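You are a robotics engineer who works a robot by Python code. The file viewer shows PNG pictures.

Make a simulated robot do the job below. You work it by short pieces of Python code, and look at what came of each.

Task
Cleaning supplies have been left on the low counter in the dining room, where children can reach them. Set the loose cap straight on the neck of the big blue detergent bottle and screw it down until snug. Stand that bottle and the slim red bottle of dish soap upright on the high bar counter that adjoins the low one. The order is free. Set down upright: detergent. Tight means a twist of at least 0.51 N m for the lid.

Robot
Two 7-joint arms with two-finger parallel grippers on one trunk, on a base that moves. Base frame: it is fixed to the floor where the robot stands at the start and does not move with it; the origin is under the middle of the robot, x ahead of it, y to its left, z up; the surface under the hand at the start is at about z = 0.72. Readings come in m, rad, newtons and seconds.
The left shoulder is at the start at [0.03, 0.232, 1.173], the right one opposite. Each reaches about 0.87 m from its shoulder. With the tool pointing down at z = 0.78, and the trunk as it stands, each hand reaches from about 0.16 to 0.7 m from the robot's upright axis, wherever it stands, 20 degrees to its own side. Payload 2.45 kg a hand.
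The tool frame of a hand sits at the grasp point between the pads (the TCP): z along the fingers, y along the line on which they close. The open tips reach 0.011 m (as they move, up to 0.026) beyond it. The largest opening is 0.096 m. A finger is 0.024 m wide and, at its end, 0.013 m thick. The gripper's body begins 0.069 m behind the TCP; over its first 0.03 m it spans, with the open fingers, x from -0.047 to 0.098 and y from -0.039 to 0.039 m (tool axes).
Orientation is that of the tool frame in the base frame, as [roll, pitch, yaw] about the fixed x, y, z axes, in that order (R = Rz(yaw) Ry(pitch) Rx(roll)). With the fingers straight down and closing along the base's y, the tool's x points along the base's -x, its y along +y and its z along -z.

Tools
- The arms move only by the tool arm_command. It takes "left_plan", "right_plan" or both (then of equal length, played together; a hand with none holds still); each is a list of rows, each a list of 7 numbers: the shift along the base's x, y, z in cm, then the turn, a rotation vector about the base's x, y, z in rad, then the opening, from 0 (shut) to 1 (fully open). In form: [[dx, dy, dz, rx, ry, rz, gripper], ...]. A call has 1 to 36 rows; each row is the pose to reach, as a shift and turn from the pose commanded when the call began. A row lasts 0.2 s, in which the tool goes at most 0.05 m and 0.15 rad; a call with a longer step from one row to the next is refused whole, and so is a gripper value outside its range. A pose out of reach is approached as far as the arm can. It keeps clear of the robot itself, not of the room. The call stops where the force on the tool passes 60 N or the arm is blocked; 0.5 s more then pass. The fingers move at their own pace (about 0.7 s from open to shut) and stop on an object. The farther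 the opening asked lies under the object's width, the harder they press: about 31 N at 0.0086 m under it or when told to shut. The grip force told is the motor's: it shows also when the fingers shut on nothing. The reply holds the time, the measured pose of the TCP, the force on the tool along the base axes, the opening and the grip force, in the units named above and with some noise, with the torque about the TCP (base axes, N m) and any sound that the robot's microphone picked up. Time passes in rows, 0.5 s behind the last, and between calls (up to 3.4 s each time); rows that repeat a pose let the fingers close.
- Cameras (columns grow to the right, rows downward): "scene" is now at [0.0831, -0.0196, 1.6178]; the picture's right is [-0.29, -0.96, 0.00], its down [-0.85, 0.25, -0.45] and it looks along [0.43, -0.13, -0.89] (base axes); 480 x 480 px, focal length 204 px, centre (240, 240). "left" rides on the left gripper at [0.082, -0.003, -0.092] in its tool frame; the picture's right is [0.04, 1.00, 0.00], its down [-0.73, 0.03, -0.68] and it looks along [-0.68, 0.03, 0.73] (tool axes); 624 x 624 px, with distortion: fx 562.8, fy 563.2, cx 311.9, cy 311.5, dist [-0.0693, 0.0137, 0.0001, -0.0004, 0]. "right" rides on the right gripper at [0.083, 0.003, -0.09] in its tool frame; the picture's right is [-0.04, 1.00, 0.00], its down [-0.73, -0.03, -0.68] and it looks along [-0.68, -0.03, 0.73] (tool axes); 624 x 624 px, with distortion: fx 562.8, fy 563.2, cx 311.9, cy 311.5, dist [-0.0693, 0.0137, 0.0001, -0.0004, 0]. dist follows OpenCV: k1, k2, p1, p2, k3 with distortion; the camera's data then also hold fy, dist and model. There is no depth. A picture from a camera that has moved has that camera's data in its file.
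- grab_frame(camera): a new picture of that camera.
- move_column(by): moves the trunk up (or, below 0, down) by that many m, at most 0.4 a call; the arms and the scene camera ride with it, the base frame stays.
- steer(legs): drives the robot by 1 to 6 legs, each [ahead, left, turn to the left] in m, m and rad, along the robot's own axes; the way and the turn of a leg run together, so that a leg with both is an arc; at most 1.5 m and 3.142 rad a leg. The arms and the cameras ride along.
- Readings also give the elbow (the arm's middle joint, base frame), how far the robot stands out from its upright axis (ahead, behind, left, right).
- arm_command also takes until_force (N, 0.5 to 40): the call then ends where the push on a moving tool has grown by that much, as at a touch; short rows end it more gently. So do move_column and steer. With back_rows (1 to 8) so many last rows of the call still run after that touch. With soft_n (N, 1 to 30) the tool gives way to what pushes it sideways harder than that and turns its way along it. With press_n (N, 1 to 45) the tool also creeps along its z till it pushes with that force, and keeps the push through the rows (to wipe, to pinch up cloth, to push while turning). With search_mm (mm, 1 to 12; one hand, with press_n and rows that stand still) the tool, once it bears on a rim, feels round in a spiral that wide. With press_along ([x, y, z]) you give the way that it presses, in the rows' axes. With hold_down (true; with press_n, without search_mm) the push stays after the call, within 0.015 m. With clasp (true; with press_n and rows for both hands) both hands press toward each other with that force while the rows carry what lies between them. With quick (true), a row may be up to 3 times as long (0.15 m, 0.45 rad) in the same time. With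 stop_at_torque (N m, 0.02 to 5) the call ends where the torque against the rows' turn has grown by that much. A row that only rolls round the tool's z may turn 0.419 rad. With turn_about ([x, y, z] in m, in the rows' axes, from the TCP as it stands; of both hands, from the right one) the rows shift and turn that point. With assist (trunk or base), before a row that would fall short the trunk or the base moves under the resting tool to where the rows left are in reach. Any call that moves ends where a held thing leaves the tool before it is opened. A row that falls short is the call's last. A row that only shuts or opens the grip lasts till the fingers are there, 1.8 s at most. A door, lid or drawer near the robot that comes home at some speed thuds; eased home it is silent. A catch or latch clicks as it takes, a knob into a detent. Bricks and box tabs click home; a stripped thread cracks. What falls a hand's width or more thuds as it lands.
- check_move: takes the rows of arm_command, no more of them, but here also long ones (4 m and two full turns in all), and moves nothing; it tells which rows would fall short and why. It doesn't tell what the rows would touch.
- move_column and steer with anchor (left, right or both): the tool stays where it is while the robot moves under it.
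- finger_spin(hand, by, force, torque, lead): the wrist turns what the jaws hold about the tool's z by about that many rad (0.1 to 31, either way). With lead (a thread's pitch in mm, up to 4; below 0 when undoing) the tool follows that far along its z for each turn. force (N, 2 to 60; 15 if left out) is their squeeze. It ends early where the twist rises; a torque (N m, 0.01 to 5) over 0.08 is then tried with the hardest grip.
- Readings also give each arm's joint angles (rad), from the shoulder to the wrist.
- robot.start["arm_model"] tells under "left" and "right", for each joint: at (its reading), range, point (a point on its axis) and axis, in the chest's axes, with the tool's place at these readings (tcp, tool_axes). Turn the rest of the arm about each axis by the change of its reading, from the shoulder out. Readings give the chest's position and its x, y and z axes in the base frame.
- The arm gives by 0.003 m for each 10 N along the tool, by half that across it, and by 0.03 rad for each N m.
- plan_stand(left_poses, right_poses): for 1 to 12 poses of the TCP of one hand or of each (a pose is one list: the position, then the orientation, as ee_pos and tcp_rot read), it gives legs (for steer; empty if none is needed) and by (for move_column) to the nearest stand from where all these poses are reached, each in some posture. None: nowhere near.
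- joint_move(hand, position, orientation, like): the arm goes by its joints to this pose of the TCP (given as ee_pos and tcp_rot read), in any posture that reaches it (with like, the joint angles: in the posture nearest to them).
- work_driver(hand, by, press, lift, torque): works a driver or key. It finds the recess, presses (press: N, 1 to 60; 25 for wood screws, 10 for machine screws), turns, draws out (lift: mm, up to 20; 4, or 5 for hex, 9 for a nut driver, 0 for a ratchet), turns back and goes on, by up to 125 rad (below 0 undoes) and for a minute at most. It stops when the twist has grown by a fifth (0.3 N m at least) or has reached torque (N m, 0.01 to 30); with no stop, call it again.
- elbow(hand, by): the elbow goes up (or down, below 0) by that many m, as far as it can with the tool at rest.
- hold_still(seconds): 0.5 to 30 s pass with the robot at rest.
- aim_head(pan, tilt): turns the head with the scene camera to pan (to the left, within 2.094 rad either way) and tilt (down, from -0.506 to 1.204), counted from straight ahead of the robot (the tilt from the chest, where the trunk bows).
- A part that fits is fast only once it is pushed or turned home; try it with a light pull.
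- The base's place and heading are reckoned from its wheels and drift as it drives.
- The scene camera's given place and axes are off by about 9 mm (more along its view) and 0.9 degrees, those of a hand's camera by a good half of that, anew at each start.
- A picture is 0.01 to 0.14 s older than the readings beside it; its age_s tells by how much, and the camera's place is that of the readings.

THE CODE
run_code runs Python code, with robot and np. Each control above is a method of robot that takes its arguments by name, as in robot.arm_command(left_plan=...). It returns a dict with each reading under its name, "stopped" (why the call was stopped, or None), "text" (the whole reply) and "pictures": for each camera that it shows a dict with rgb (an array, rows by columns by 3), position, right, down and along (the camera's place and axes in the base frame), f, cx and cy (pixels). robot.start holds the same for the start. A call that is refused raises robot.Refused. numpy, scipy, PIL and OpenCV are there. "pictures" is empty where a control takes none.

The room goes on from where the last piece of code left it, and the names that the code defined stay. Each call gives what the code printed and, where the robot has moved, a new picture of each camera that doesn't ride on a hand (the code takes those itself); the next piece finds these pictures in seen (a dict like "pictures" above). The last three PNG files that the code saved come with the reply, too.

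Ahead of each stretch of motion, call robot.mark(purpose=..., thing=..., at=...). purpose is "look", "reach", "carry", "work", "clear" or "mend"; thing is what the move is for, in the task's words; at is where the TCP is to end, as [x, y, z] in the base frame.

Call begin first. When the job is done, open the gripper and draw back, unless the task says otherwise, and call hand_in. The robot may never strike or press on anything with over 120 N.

Request:
begin()

```text
The code runs in /workdir/runs/start0.
clock: 0.0
left_ee_pos: [0.5548, 0.2425, 1.1691]
left_tcp_rot: [3.141, 0.0, 3.142]
left_contact_force: [0.3, 0.2, -0.8]
left_ft_torque: [0.0, 0.0, 0.03]
left_width: 0.096
left_grasp_force: 0.1
left_joint angles: [1.892, 0.642, -1.398, 1.319, -1.433, 1.946, -2.417]
left_elbow: [0.3118, 0.4142, 1.2582]
right_ee_pos: [0.4881, -0.1864, 1.1573]
right_tcp_rot: [3.142, 0.0, 3.14]
right_contact_force: [0.0, -0.1, -0.9]
right_ft_torque: [0.04, -0.02, 0.0]
right_width: 0.0959
right_grasp_force: 0.0
right_joint angles: [1.852, 0.677, -1.33, 1.649, -1.347, 1.934, -2.105]
right_elbow: [0.3048, -0.4244, 1.2479]
trunk travel left (down, up): [-0.341, 0.226]
robot x, y, heading: [-0.0038, -0.0035, 0.002]
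stands out: [0.609, 0.275, 0.488, 0.499]
chest position: [0.0146, 0.0005, 1.173]
chest axes: [[0.9987, 0.0, -0.0509], [0.0, 1.0, -0.0001], [0.0509, 0.0001, 0.9987]]
head pan, tilt: [-0.29, 1.098]
at 0 s; pictures: scene
```

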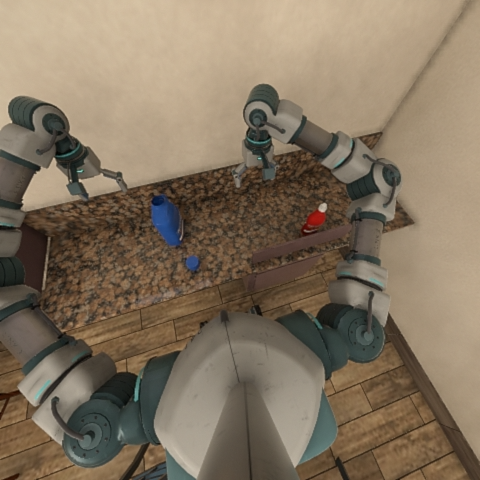

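```python
from PIL import Image
import cv2, json
print(robot.start.keys())
print(robot.start['text'])
print(robot.start['arm_model'])
def save(p,name,s=1):
    im=Image.fromarray(p['rgb'])
    if s!=1: im=im.resize((im.width*s,im.height*s),Image.LANCZOS)
    im.save(name)
P={}
for c in ['scene','left','right']:
    r=robot.grab_frame(camera=c)
    P[c]=r['pictures'][c]
    print({k:v for k,v in P[c].items() if k!='rgb'})
    save(P[c],c+'.png',3 if c=='scene' else 1)
```

```text
dict_keys(['stopped', 'text', 'clock', 'left_ee_pos', 'left_tcp_rot', 'left_contact_force', 'left_ft_torque', 'left_width', 'left_grasp_force', 'left_joint angles', 'left_elbow', 'right_ee_pos', 'right_tcp_rot', 'right_contact_force', 'right_ft_torque', 'right_width', 'right_grasp_force', 'right_joint angles', 'right_elbow', 'trunk travel left (down, up)', 'robot x, y, heading', 'stands out', 'chest position', 'chest axes', 'head pan, tilt', 'pictures', 'arm_model'])
clock: 0.0
left_ee_pos: [0.5548, 0.2425, 1.1691]
left_tcp_rot: [3.141, 0.0, 3.142]
left_contact_force: [0.3, 0.2, -0.8]
left_ft_torque: [0.0, 0.0, 0.03]
left_width: 0.096
left_grasp_force: 0.1
left_joint angles: [1.892, 0.642, -1.398, 1.319, -1.433, 1.946, -2.417]
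left_elbow: [0.3118, 0.4142, 1.2582]
right_ee_pos: [0.4881, -0.1864, 1.1573]
right_tcp_rot: [3.142, 0.0, 3.14]
right_contact_force: [0.0, -0.1, -0.9]
right_ft_torque: [0.04, -0.02, 0.0]
right_width: 0.0959
right_grasp_force: 0.0
right_joint angles: [1.852, 0.677, -1.33, 1.649, -1.347, 1.934, -2.105]
right_elbow: [0.3048, -0.4244, 1.2479]
trunk travel left (down, up): [-0.341, 0.226]
robot x, y, heading: [-0.0038, -0.0035, 0.002]
stands out: [0.609, 0.275, 0.488, 0.499]
chest position: [0.0146, 0.0005, 1.173]
chest axes: [[0.9987, 0.0, -0.0509], [0.0, 1.0, -0.0001], [0.0509, 0.0001, 0.9987]]
head pan, tilt: [-0.29, 1.098]
{'left': {'at': [1.89159, 0.64228, -1.39836, 1.32017, -1.43292, 1.94604, -2.41798], 'range': [[-1.15192, 2.96706], [-0.40143, 2.56563], [-2.56563, 2.56563], [0.03491, 2.51327], [-2.86234, 2.86234], [-2.00713, 2.00713], [-3.00197, 3.00197]], 'point': [[0.0145, 0.1613, 0.0011], [0.0145, 0.2322, 0.0011], [0.0926, 0.2939, 0.0275], [0.2902, 0.4138, 0.0997], [0.3774, 0.375, 0.1455], [0.5232, 0.2424, 0.2325], [0.5262, 0.2424, 0.1776]], 'axis': [[0.0, -1.0, -0.0001], [-0.3198, -0.0001, 0.9475], [-0.7587, -0.599, -0.2561], [0.4124, -0.1373, -0.9006], [-0.6767, 0.6156, -0.4038], [0.6607, 0.7498, 0.0358], [-0.0541, 0.0001, 0.9985]], 'slides': [False, False, False, False, False, False, False], 'tcp': [0.5344, 0.2424, 0.0262], 'tool_axes': [[-0.9985, -0.0006, -0.0541], [-0.0006, 1.0, -0.0001], [0.0541, -0.0001, -0.9985]]}, 'right': {'at': [1.85145, 0.67719, -1.32977, 1.64881, -1.34809, 1.93452, -2.10522], 'range': [[-1.15192, 2.96706], [-0.40143, 2.56563], [-2.56563, 2.56563], [0.03491, 2.51327], [-2.86234, 2.86234], [-2.00713, 2.00713], [-3.00197, 3.00197]], 'point': [[0.0145, -0.1616, 0.0011], [0.0145, -0.2325, 0.001], [0.0915, -0.2971, 0.0236], [0.2869, -0.4246, 0.0884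], [0.3571, -0.3603, 0.1348], [0.4556, -0.1873, 0.2171], [0.4586, -0.1872, 0.1622]], 'axis': [[0.0, -1.0, -0.0001], [0.2813, 0.0001, -0.9596], [0.7479, -0.6266, 0.2192], [-0.4167, -0.1861, 0.8898], [0.4568, 0.8033, 0.382], [-0.8585, 0.5106, -0.0471], [0.0552, 0.0007, -0.9985]], 'slides': [False, False, False, False, False, False, False], 'tcp': [0.467, -0.1871, 0.0108], 'tool_axes': [[-0.9985, 0.0015, -0.0552], [0.0014, 1.0, 0.0007], [0.0552, 0.0007, -0.9985]]}}
{'position': array([ 0.0831, -0.0196,  1.6178]), 'right': array([-0.2857, -0.9583,  0.0014]), 'down': array([-0.855 ,  0.2542, -0.452 ]), 'along': array([ 0.4328, -0.1304, -0.892 ]), 'f': 203.6, 'cx': 240.0, 'cy': 240.0, 'age_s': 0.046}
{'position': array([0.4749, 0.2404, 1.2589]), 'right': array([-3.980e-02,  9.992e-01,  2.000e-04]), 'down': array([0.7345, 0.0291, 0.6781]), 'along': array([ 0.6775,  0.0272, -0.735 ]), 'f': 562.8, 'cx': 311.9, 'cy': 311.5, 'fy': 563.2, 'dist': array([-0.0693,  0.0137,  0.0001, -0.0004,  0.    ]), 'model': 'radial', 'age_s': 0.033}
{'position': array([ 0.4044, -0.1836,  1.2465]), 'right': array([ 0.0427,  0.999 , -0.0012]), 'down': array([ 0.7337, -0.0305,  0.6787]), 'along': array([ 0.6781, -0.0299, -0.7344]), 'f': 562.8, 'cx': 311.9, 'cy': 311.5, 'fy': 563.2, 'dist': array([-0.0693,  0.0137,  0.0001, -0.0004,  0.    ]), 'model': 'radial', 'age_s': 0.036}
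at 0 s; pictures: scene.png, left.png, right.png
```

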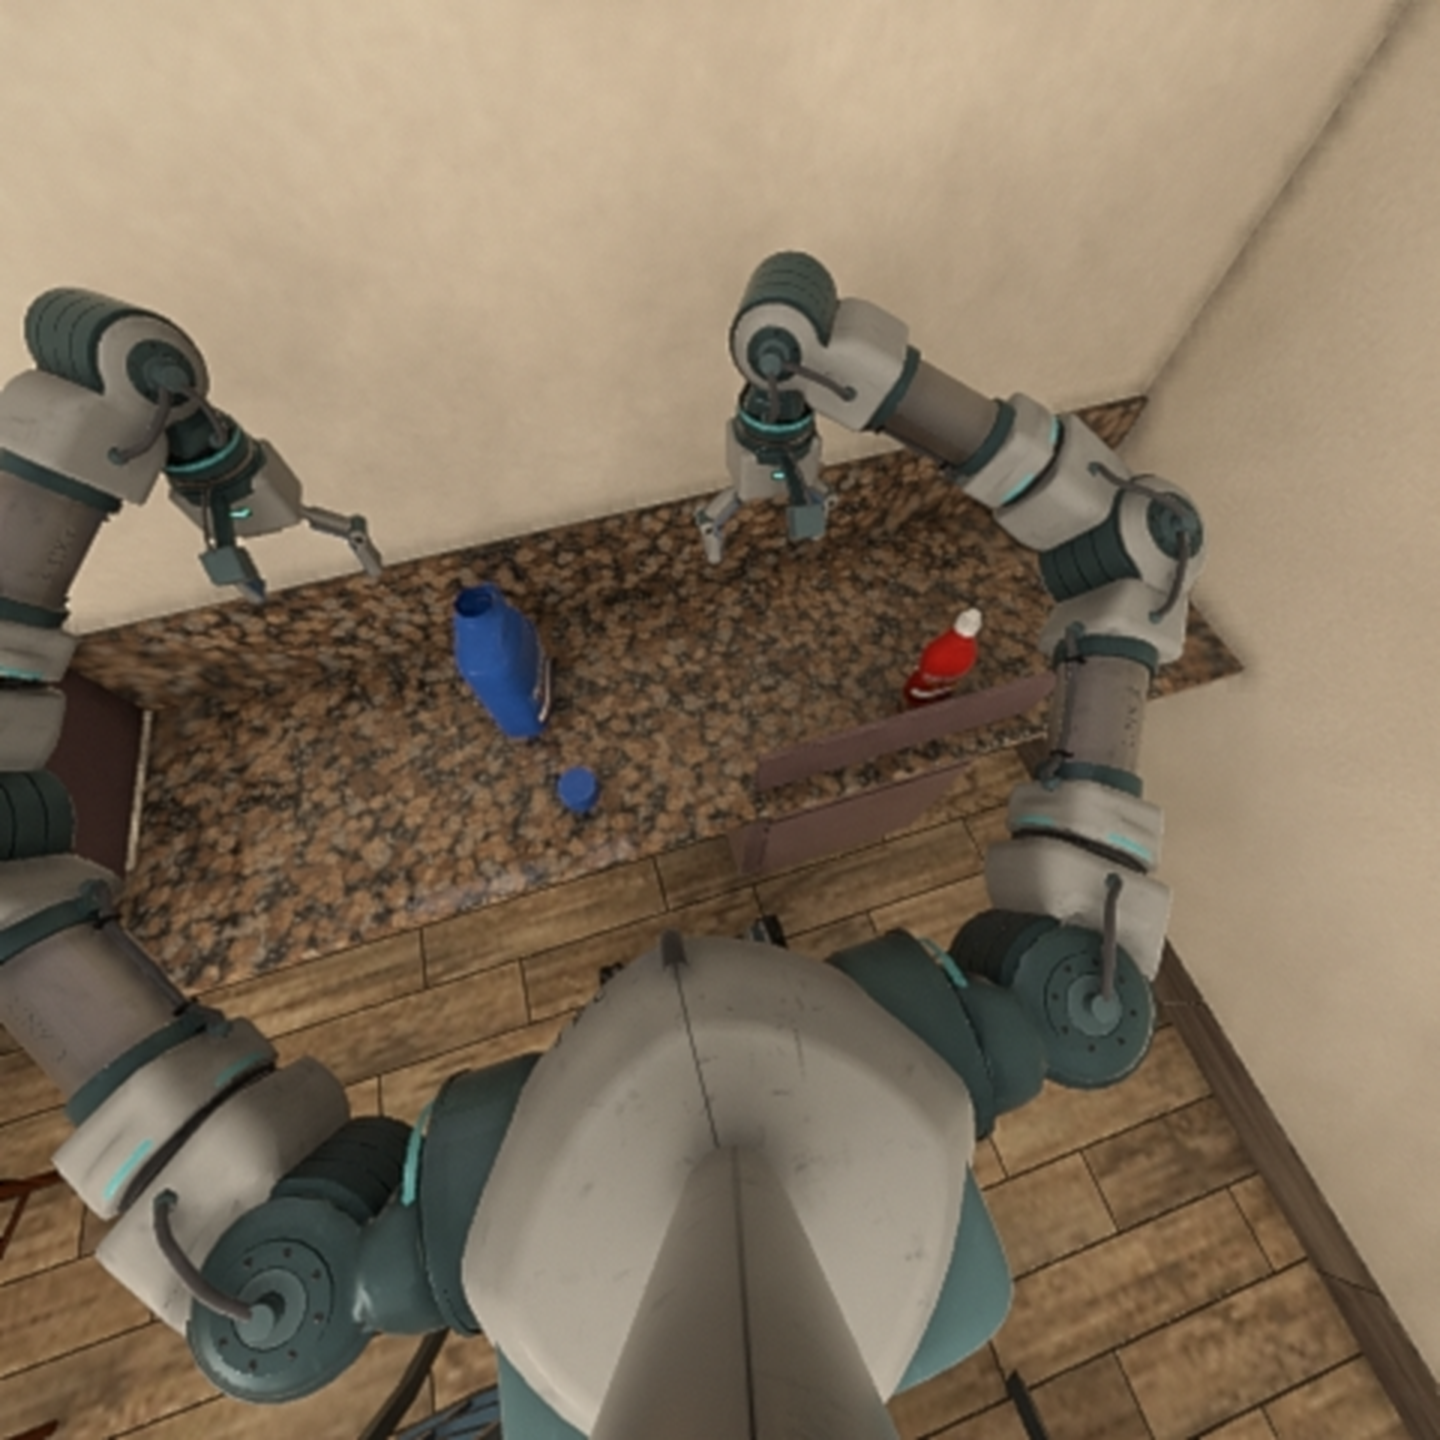

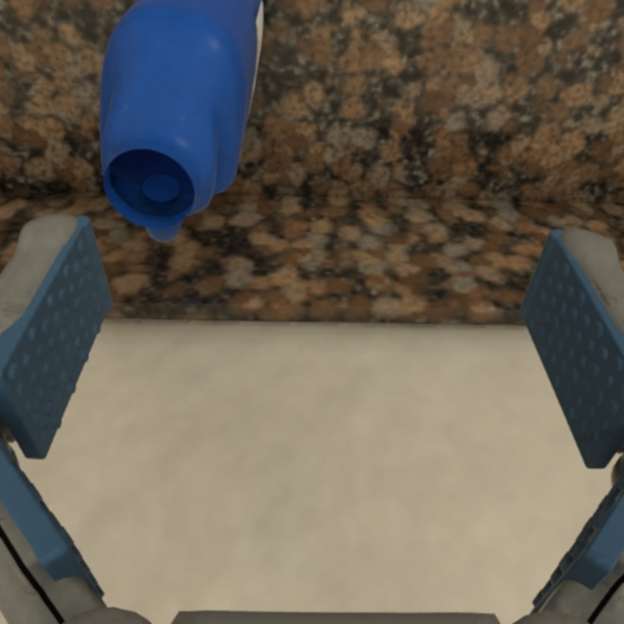

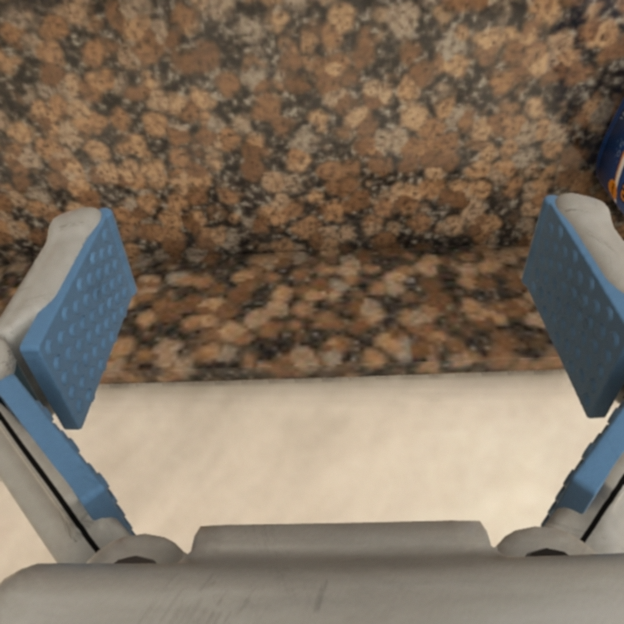

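```python
def ray(p,u,v):
    if 'dist' in p:
        K=np.array([[p['f'],0,p['cx']],[0,p['fy'],p['cy']],[0,0,1]])
        x,y=cv2.undistortPoints(np.array([[[u,v]]],float),K,np.array(p['dist']))[0,0]
    else:
        x=(u-p['cx'])/p['f']; y=(v-p['cy'])/p['f']
    d=np.array(p['along'])+x*np.array(p['right'])+y*np.array(p['down'])
    return np.array(p['position']),d/np.linalg.norm(d)
def onz(p,u,v,z):
    o,d=ray(p,u,v); return o+d*(z-o[2])/d[2]
def onax(p,u,v,ax,val):
    o,d=ray(p,u,v); return o+d*(val-o[ax])/d[ax]
def proj(p,X):
    X=np.atleast_2d(X)-np.array(p['position'])
    x=X@p['right']; y=X@p['down']; z=X@p['along']
    x=x/z;y=y/z
    if 'dist' in p:
        k1,k2,p1,p2,k3=p['dist']; r2=x*x+y*y; f=1+k1*r2+k2*r2**2+k3*r2**3
        xd=x*f+2*p1*x*y+p2*(r2+2*x*x); yd=y*f+p1*(r2+2*y*y)+2*p2*x*y
        return np.c_[p['f']*xd+p['cx'],p['fy']*yd+p['cy']]
    return np.c_[p['f']*x+p['cx'],p['f']*y+p['cy']]
def tri(*rs):
    A=np.zeros((3,3));b=np.zeros(3)
    for o,d in rs:
        M=np.eye(3)-np.outer(d,d);A+=M;b+=M@o
    X=np.linalg.solve(A,b)
    return X,[float(np.linalg.norm(np.cross(X-o,d))) for o,d in rs]
def crop(p,box,s,name):
    im=Image.fromarray(p['rgb']).crop(box); im=im.resize((im.width*s,im.height*s),Image.BICUBIC); im.save(name)
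np.set_printoptions(precision=4,suppress=True)
S=P['scene']
for n,(u,v) in dict(front1=(200,990),front2=(720,835),front3=(1040,735),left1=(148,712),left2=(128,870),cap=(580,797),bottle=(520,735),red=(925,695)).items():
    print(n,onz(S,u/3,v/3,0.72))
print('neck',tri(ray(S,475/3,602/3),ray(P['left'],149,186)))
print('left back',onz(P['left'],400,202,0.72),onz(P['right'],300,250,0.72))
crop(S,(130,180,230,280),10,'a.png')
crop(S,(280,110,440,270),7,'b.png')
crop(S,(0,190,120,350),7,'c.png')
```

```text
front1 [0.3279 0.6357 0.72  ]
front2 [ 0.3329 -0.0954  0.72  ]
front3 [ 0.3439 -0.6426  0.72  ]
left1 [0.803  0.7531 0.72  ]
left2 [0.5298 0.7499 0.72  ]
cap [0.4524 0.0951 0.72  ]
bottle [0.5852 0.1688 0.72  ]
red [ 0.4656 -0.4952  0.72  ]
neck (array([0.6539, 0.1477, 0.9653]), [0.005360186560303313, 0.005360186560303304])
left back [0.8028 0.3514 0.72  ] [ 0.7932 -0.2147  0.72  ]
at 0 s; pictures: a.png, b.png, c.png
```

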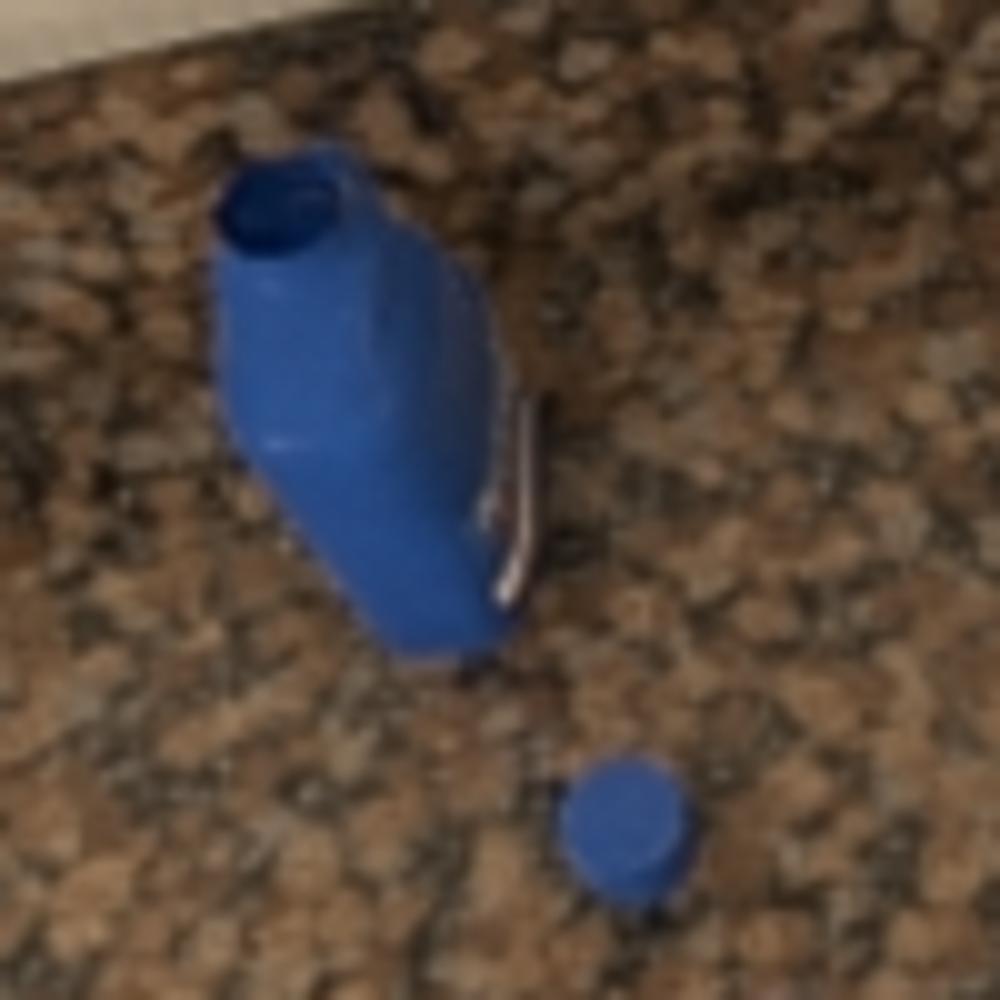

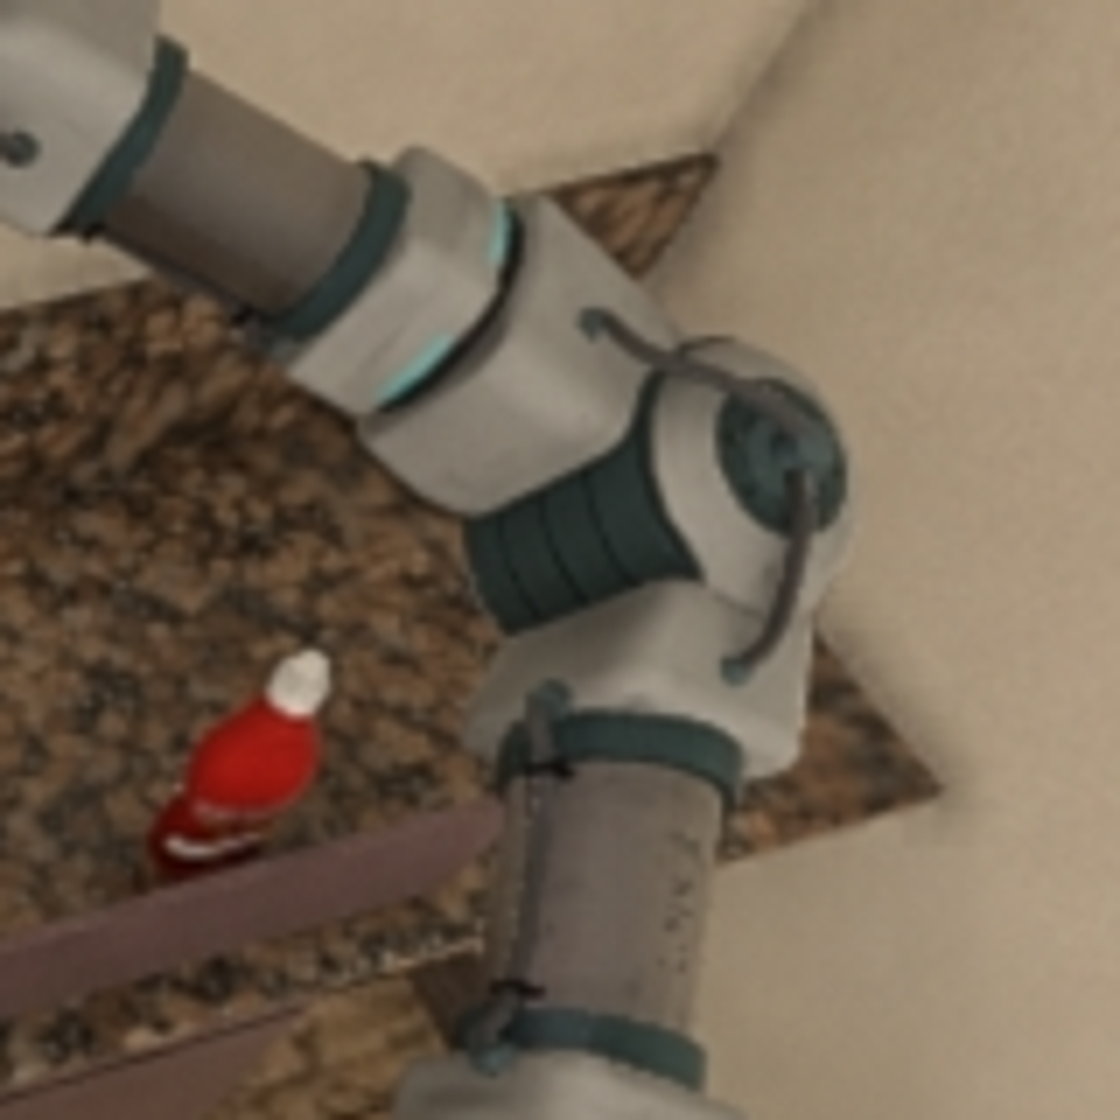

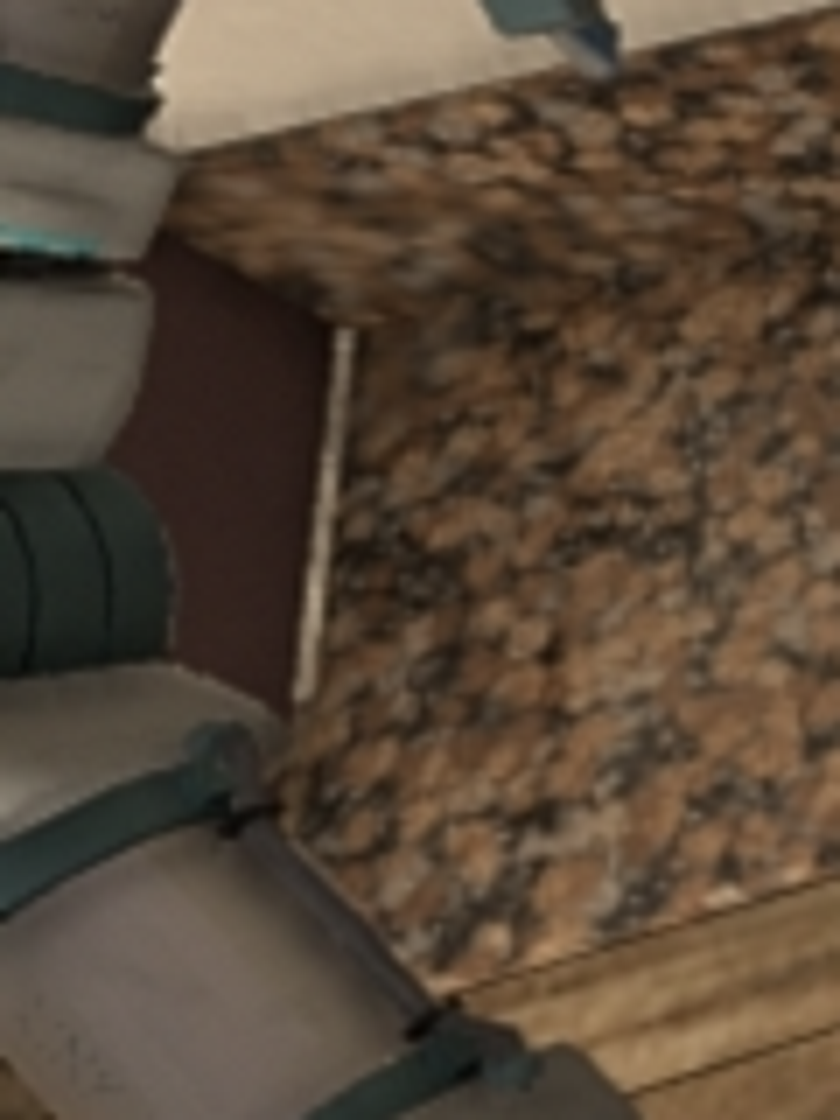

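```python
robot.mark(purpose="look",thing="high bar counter",at=[0.5548,0.2425,1.1691])
r=robot.aim_head(pan=0.9,tilt=0.75)
print(r['text'])
S2=r['pictures'].get('scene') or robot.grab_frame(camera='scene')['pictures']['scene']
save(S2,'scene2.png',3)
print({k:v for k,v in S2.items() if k!='rgb'})
```

```text
clock: 1.8
left_ee_pos: [0.5547, 0.2429, 1.1691]
left_tcp_rot: [3.141, 0.0, 3.142]
left_contact_force: [0.8, 0.5, 0.6]
left_ft_torque: [0.03, 0.0, 0.02]
left_width: 0.096
left_grasp_force: 0.1
left_joint angles: [1.892, 0.642, -1.398, 1.319, -1.433, 1.948, -2.419]
left_elbow: [0.3118, 0.4142, 1.2582]
right_ee_pos: [0.4877, -0.1862, 1.1574]
right_tcp_rot: [3.142, -0.001, 3.14]
right_contact_force: [-0.5, 0.5, 0.7]
right_ft_torque: [0.0, 0.01, -0.01]
right_width: 0.0959
right_grasp_force: 0.1
right_joint angles: [1.852, 0.677, -1.33, 1.649, -1.347, 1.936, -2.105]
right_elbow: [0.3082, -0.4255, 1.2482]
trunk travel left (down, up): [-0.341, 0.226]
robot x, y, heading: [-0.0038, -0.0035, 0.002]
stands out: [0.609, 0.275, 0.488, 0.499]
chest position: [0.0146, 0.0005, 1.173]
chest axes: [[0.9987, 0.0, -0.0509], [0.0, 1.0, -0.0002], [0.0509, 0.0002, 0.9987]]
head pan, tilt: [0.902, 0.749]
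{'position': array([0.0742, 0.0727, 1.6462]), 'right': array([ 0.7845, -0.6201, -0.0035]), 'down': array([-0.4258, -0.5345, -0.7301]), 'along': array([ 0.4509,  0.5742, -0.6834]), 'f': 203.6, 'cx': 240.0, 'cy': 240.0, 'age_s': 0.037}
at 2 s; pictures: scene, scene2.png
```

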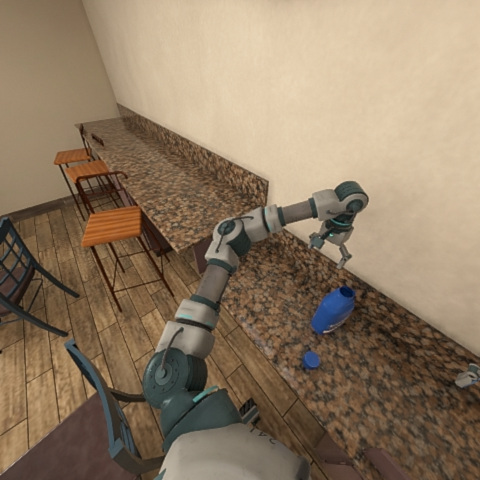

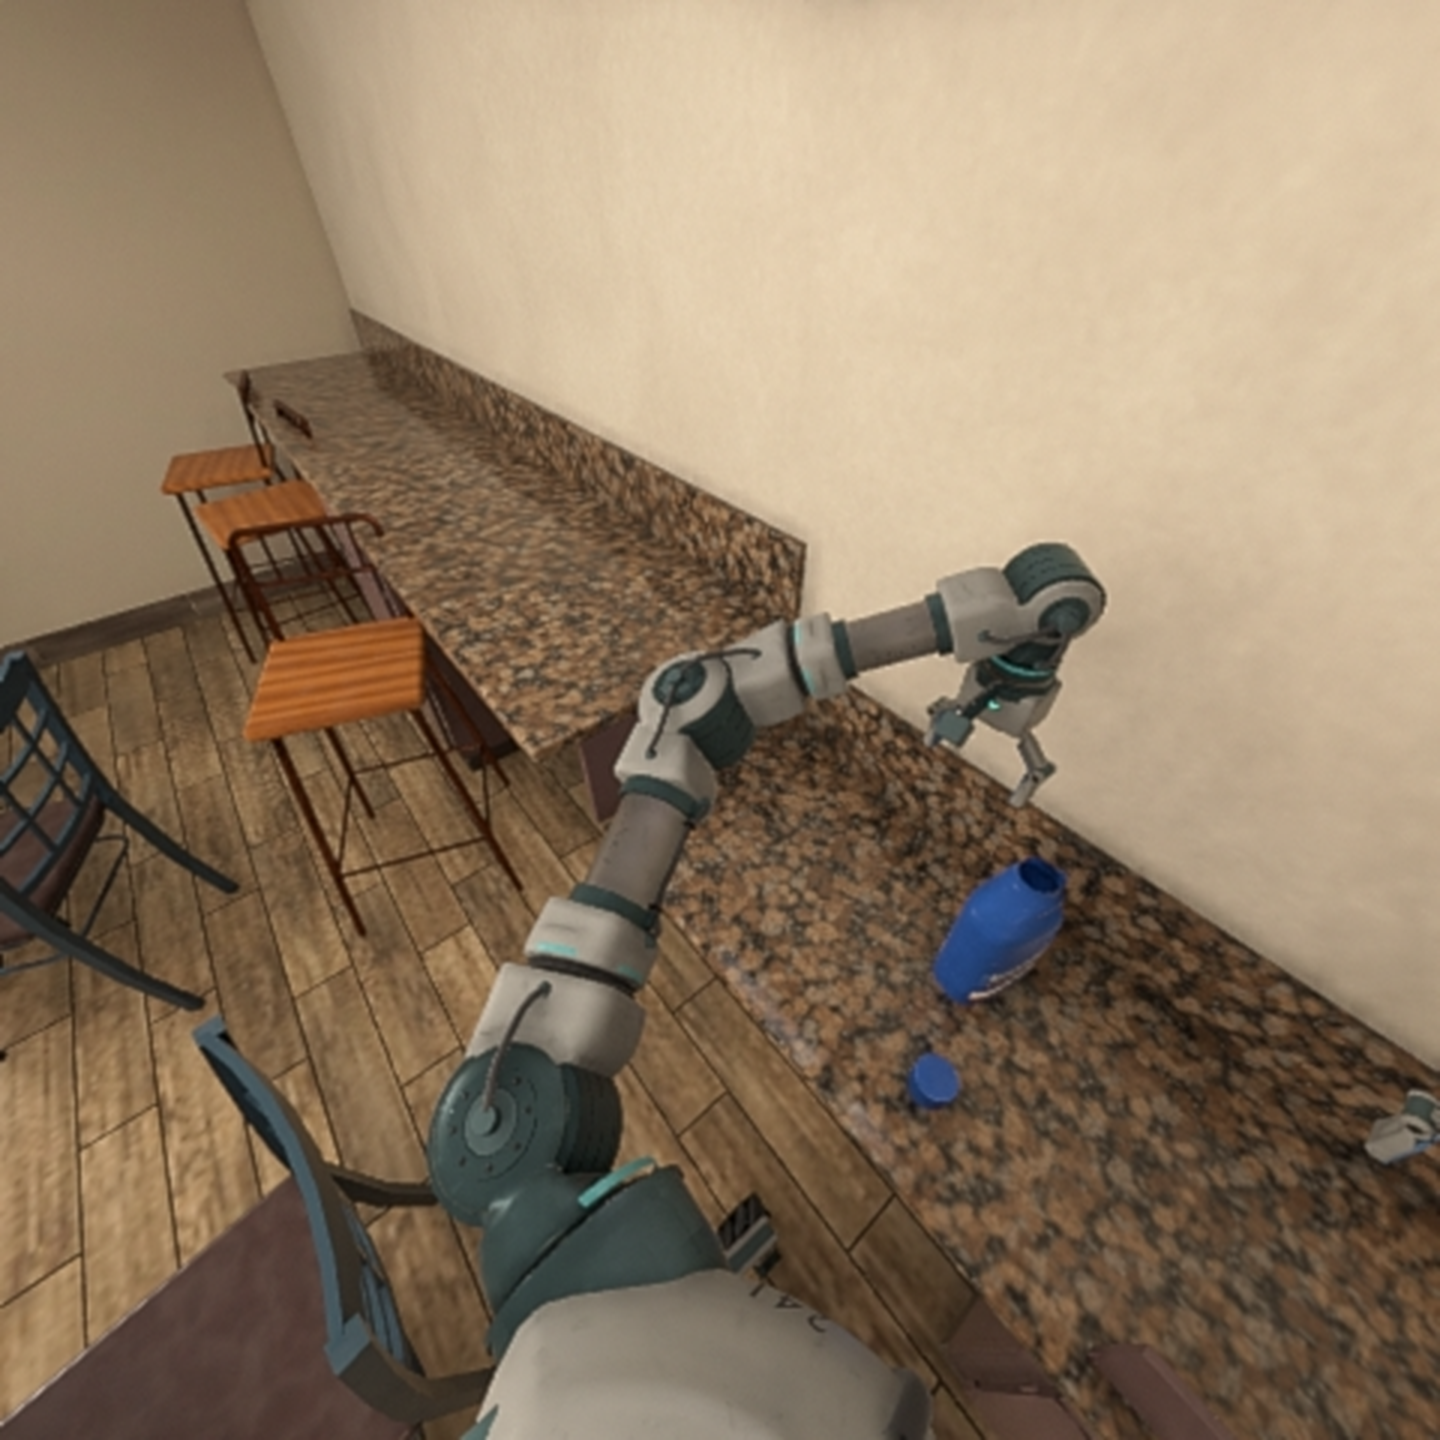

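```python
for n,(u,v) in dict(corner=(533,753),edge2=(420,622),edge3=(300,468),far=(224,374)).items():
    print(n,[onz(S2,u/3,v/3,z) for z in (1.0,1.05,1.1)])
print('splash corner',onax(S2,805/3,545/3,0,0.80),onax(S2,800/3,610/3,0,0.80))
print('splash far',onax(S2,352/3,310/3,0,0.80),onax(S2,364/3,350/3,0,0.80))
for n,(u,v) in dict(st1=(362,935),st2=(520,888),st3=(372,815),st4=(507,785),ch1=(235,888),ch2=(200,1003),panel=(517,748),panel2=(470,767),nearchair=(440,1195)).items():
    print(n,onz(S2,u/3,v/3,0))
for n,(u,v) in dict(seat1=(247,738),seat2=(422,708),seat3=(420,620),seat4=(272,643)).items():
    print(n,onz(S2,u/3,v/3,0.75))
for n,(u,v) in dict(c1=(205,1030),c2=(345,1350)).items():
    print(n,[onz(S2,u/3,v/3,z) for z in (0.85,0.95)])
print('neck',tri(ray(S,475/3,602/3),ray(P['left'],149,186),ray(S2,1042/3,877/3)))
print('cap top',tri(ray(S,130+62.3,180+81.5),ray(S2,936/3,1077/3)))
print('low front',onz(S2,700/3,955/3,.72),onz(S2,940/3,1245/3,.72))
print('panel',onz(S2,601/3,826/3,.72),onax(S2,581/3,738/3,1,.75))
crop(S2,(285,275,375,380),10,'a.png')
crop(S2,(140,160,300,300),7,'b.png')
```

```text
corner [array([0.2423, 0.7309, 1.    ]), array([0.2293, 0.68  , 1.05  ]), array([0.2163, 0.629 , 1.1   ])]
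edge2 [array([0.2275, 1.1767, 1.    ]), array([0.2156, 1.0913, 1.05  ]), array([0.2038, 1.0059, 1.1   ])]
edge3 [array([0.2225, 2.1505, 1.    ]), array([0.211 , 1.9897, 1.05  ]), array([0.1995, 1.8289, 1.1   ])]
far [array([0.2074, 3.4142, 1.    ]), array([0.1971, 3.1556, 1.05  ]), array([0.1868, 2.8971, 1.1   ])]
splash corner [0.8    0.7548 1.1411] [0.8    0.7512 1.0102]
splash far [0.8    3.6639 1.1206] [0.8    3.7058 0.9565]
st1 [-0.2044  1.3876  0.    ]
st2 [0.2176 1.2476 0.    ]
st3 [-0.0548  1.8212 -0.    ]
st4 [ 0.3602  1.6619 -0.    ]
ch1 [-0.4658  1.7901  0.    ]
ch2 [-0.5952  1.4535  0.    ]
panel [0.4667 1.8111 0.    ]
panel2 [0.2906 1.8276 0.    ]
nearchair [-0.2418  0.656   0.    ]
seat1 [-0.1417  1.3983  0.75  ]
seat2 [0.177  1.2642 0.75  ]
seat3 [0.2899 1.6132 0.75  ]
seat4 [-0.0336  1.7415  0.75  ]
c1 [array([-0.249 ,  0.6983,  0.85  ]), array([-0.2084,  0.6197,  0.95  ])]
c2 [array([-0.1867,  0.2967,  0.85  ]), array([-0.1539,  0.2686,  0.95  ])]
neck (array([0.6501, 0.1511, 0.9741]), [0.0074281202428867306, 0.006230160562433803, 0.0071158966204993195])
cap top (array([0.5324, 0.1133, 0.5851]), [0.0004260700248207982, 0.0004260700248205534])
low front [0.3253 0.4462 0.72  ] [ 0.3336 -0.0039  0.72  ]
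panel [0.3307 0.7618 0.72  ] [0.3258 0.75   0.9645]
at 2 s; pictures: a.png, b.png
```

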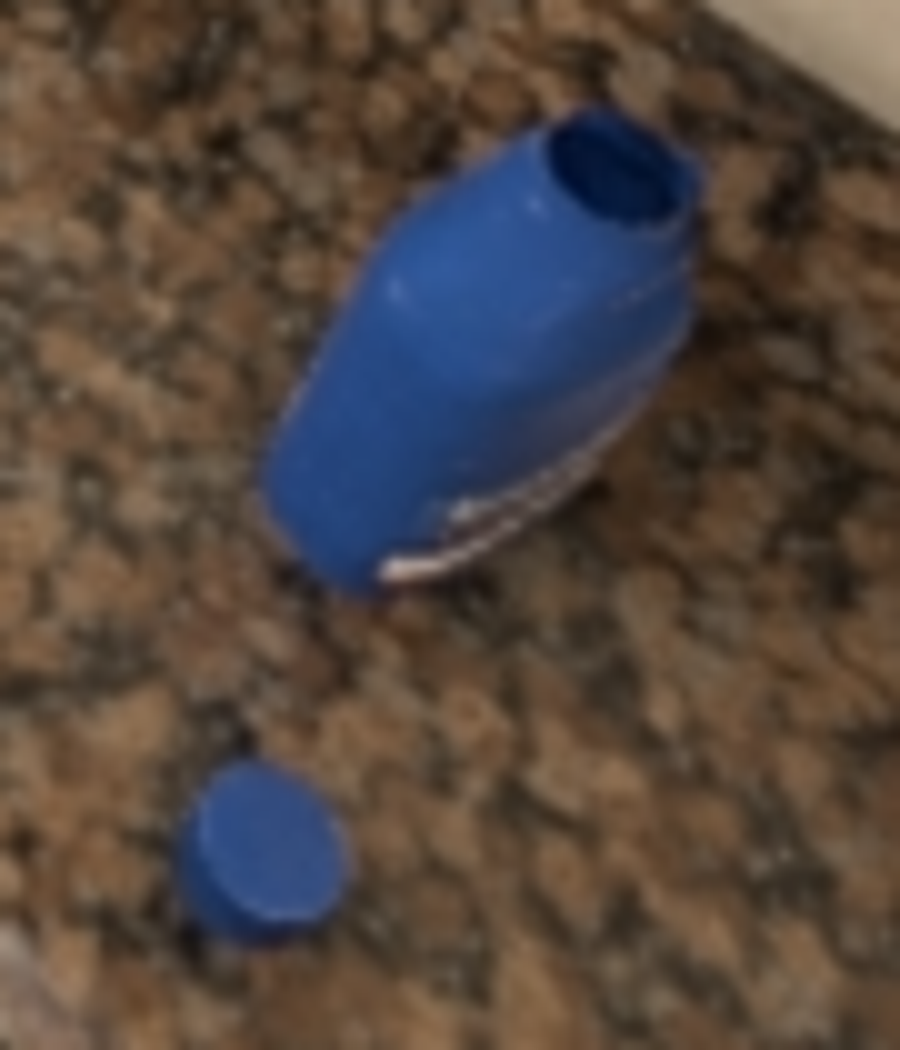

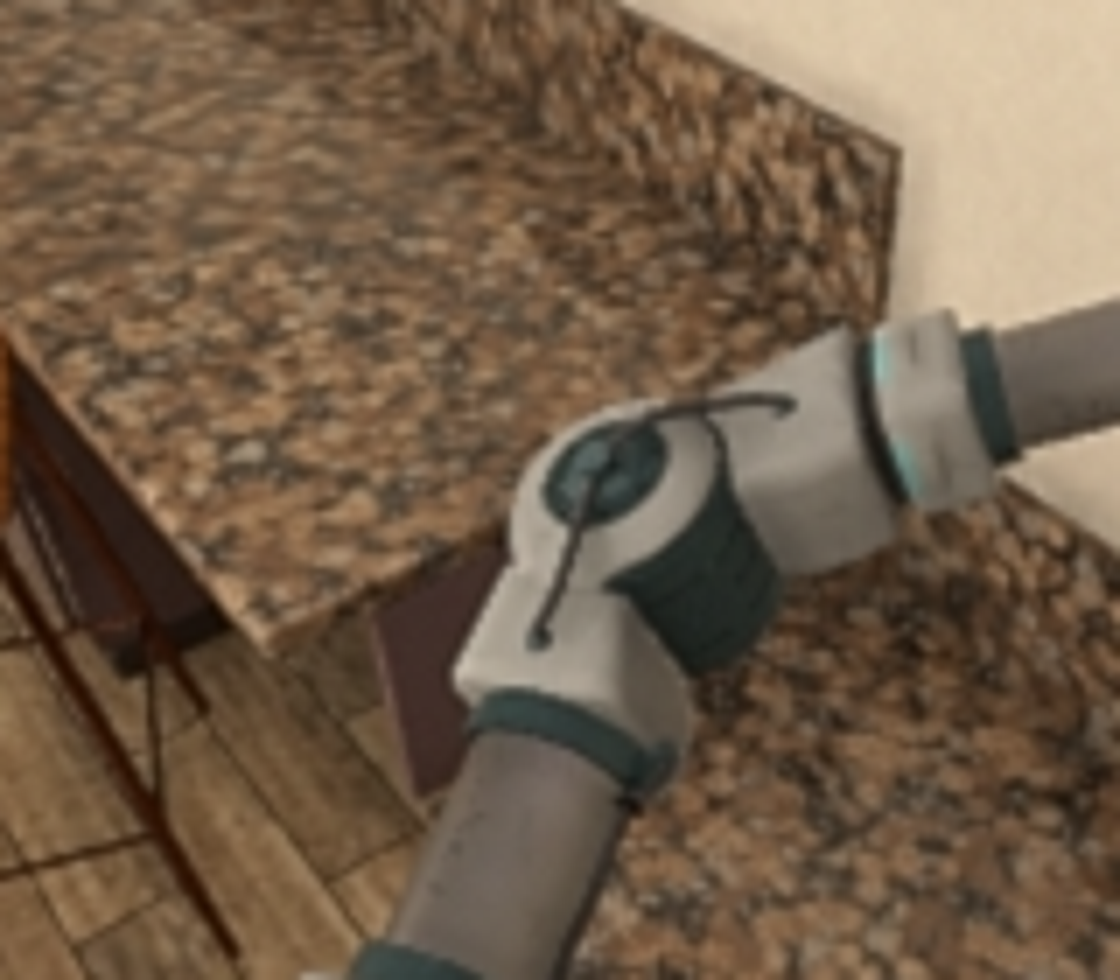

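```python
crop(S,(180,230,360,340),8,'a.png')
crop(S2,(50,320,420,480),4,'b.png')
crop(S,(80,400,400,480),5,'c.png')
for n,(u,v) in dict(wR=(768,915),wR2=(785,940),wL=(605,970),chairleg=(745,872),rearRchair=(1015,1377),rearL=(440,1335)).items():
    print(n,[onz(S,u/3,v/3,z) for z in (0,0.1,0.45,0.85)])
for n,(u,v) in dict(w=(752,1195),w2=(720,1225),leg=(490,1380),ch=(975,1300)).items():
    print(n,[onz(S2,u/3,v/3,z) for z in (0,0.1,0.45)])
for n,(u,v) in dict(a=(760,765),b=(760,787),c=(1050,677)).items():
    print(n,[onz(S,u/3,v/3,z) for z in (0.8,0.85,0.9,0.95)])
from scipy.spatial.transform import Rotation as Rot
def Rtool(z,x):
    z=np.array(z,float);z/=np.linalg.norm(z);x=np.array(x,float);x-=z*(x@z);x/=np.linalg.norm(x)
    return np.c_[x,np.cross(z,x),z]
def rpy(R): return Rot.from_matrix(R).as_euler('xyz').tolist()
Rs=Rtool([1,0,-0.3],[0,0,1])
print(robot.plan_stand(left_poses=[[0.63,0.16,0.86]+rpy(Rs)],right_poses=[[0.65,0.15,1.0,3.1416,0,3.1416],[0.45,0.09,0.74,3.1416,0,3.1416]]))
```

```text
wR [array([ 0.2976, -0.2141,  0.    ]), array([ 0.2843, -0.202 ,  0.1   ]), array([ 0.2379, -0.16  ,  0.45  ]), array([ 0.1849, -0.1119,  0.85  ])]
wR2 [array([ 0.228 , -0.2356,  0.    ]), array([ 0.219 , -0.2223,  0.1   ]), array([ 0.1877, -0.1755,  0.45  ]), array([ 0.1519, -0.1221,  0.85  ])]
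wL [array([0.2883, 0.2118, 0.    ]), array([0.2756, 0.1975, 0.1   ]), array([0.2312, 0.1474, 0.45  ]), array([0.1805, 0.0902, 0.85  ])]
chairleg [array([ 0.4187, -0.1909,  0.    ]), array([ 0.3979, -0.1803,  0.1   ]), array([ 0.3253, -0.1433,  0.45  ]), array([ 0.2424, -0.1009,  0.85  ])]
rearRchair [array([-0.6508, -0.3952,  0.    ]), array([-0.6054, -0.372 ,  0.1   ]), array([-0.4466, -0.2907,  0.45  ]), array([-0.2652, -0.1979,  0.85  ])]
rearL [array([-0.2735,  0.6584, -0.    ]), array([-0.2515,  0.6165,  0.1   ]), array([-0.1743,  0.4698,  0.45  ]), array([-0.0862,  0.3022,  0.85  ])]
w [array([0.2858, 0.2385, 0.    ]), array([0.273 , 0.2284, 0.1   ]), array([0.228 , 0.1932, 0.45  ])]
w2 [array([0.2006, 0.2419, 0.    ]), array([0.193 , 0.2316, 0.1   ]), array([0.1661, 0.1956, 0.45  ])]
leg [array([-0.2667,  0.3303,  0.    ]), array([-0.246 ,  0.3146,  0.1   ]), array([-0.1735,  0.2599,  0.45  ])]
ch [array([ 0.5211, -0.1569,  0.    ]), array([ 0.4939, -0.143 ,  0.1   ]), array([ 0.3989, -0.0942,  0.45  ])]
a [array([ 0.3934, -0.1738,  0.8   ]), array([ 0.3745, -0.1644,  0.85  ]), array([ 0.3555, -0.1549,  0.9   ]), array([ 0.3365, -0.1455,  0.95  ])]
b [array([ 0.3613, -0.1632,  0.8   ]), array([ 0.3443, -0.1544,  0.85  ]), array([ 0.3273, -0.1456,  0.9   ]), array([ 0.3103, -0.1368,  0.95  ])]
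c [array([ 0.4053, -0.6534,  0.8   ]), array([ 0.3856, -0.6146,  0.85  ]), array([ 0.3659, -0.5759,  0.9   ]), array([ 0.3462, -0.5371,  0.95  ])]
{'stopped': None, 'text': 'legs: [[0.15, 0.15, 0.0]]\nby: 0.0', 'legs': [[0.15, 0.15, 0.0]], 'by': 0.0, 'pictures': {}}
at 2 s; pictures: scene, a.png, b.png, c.png
```

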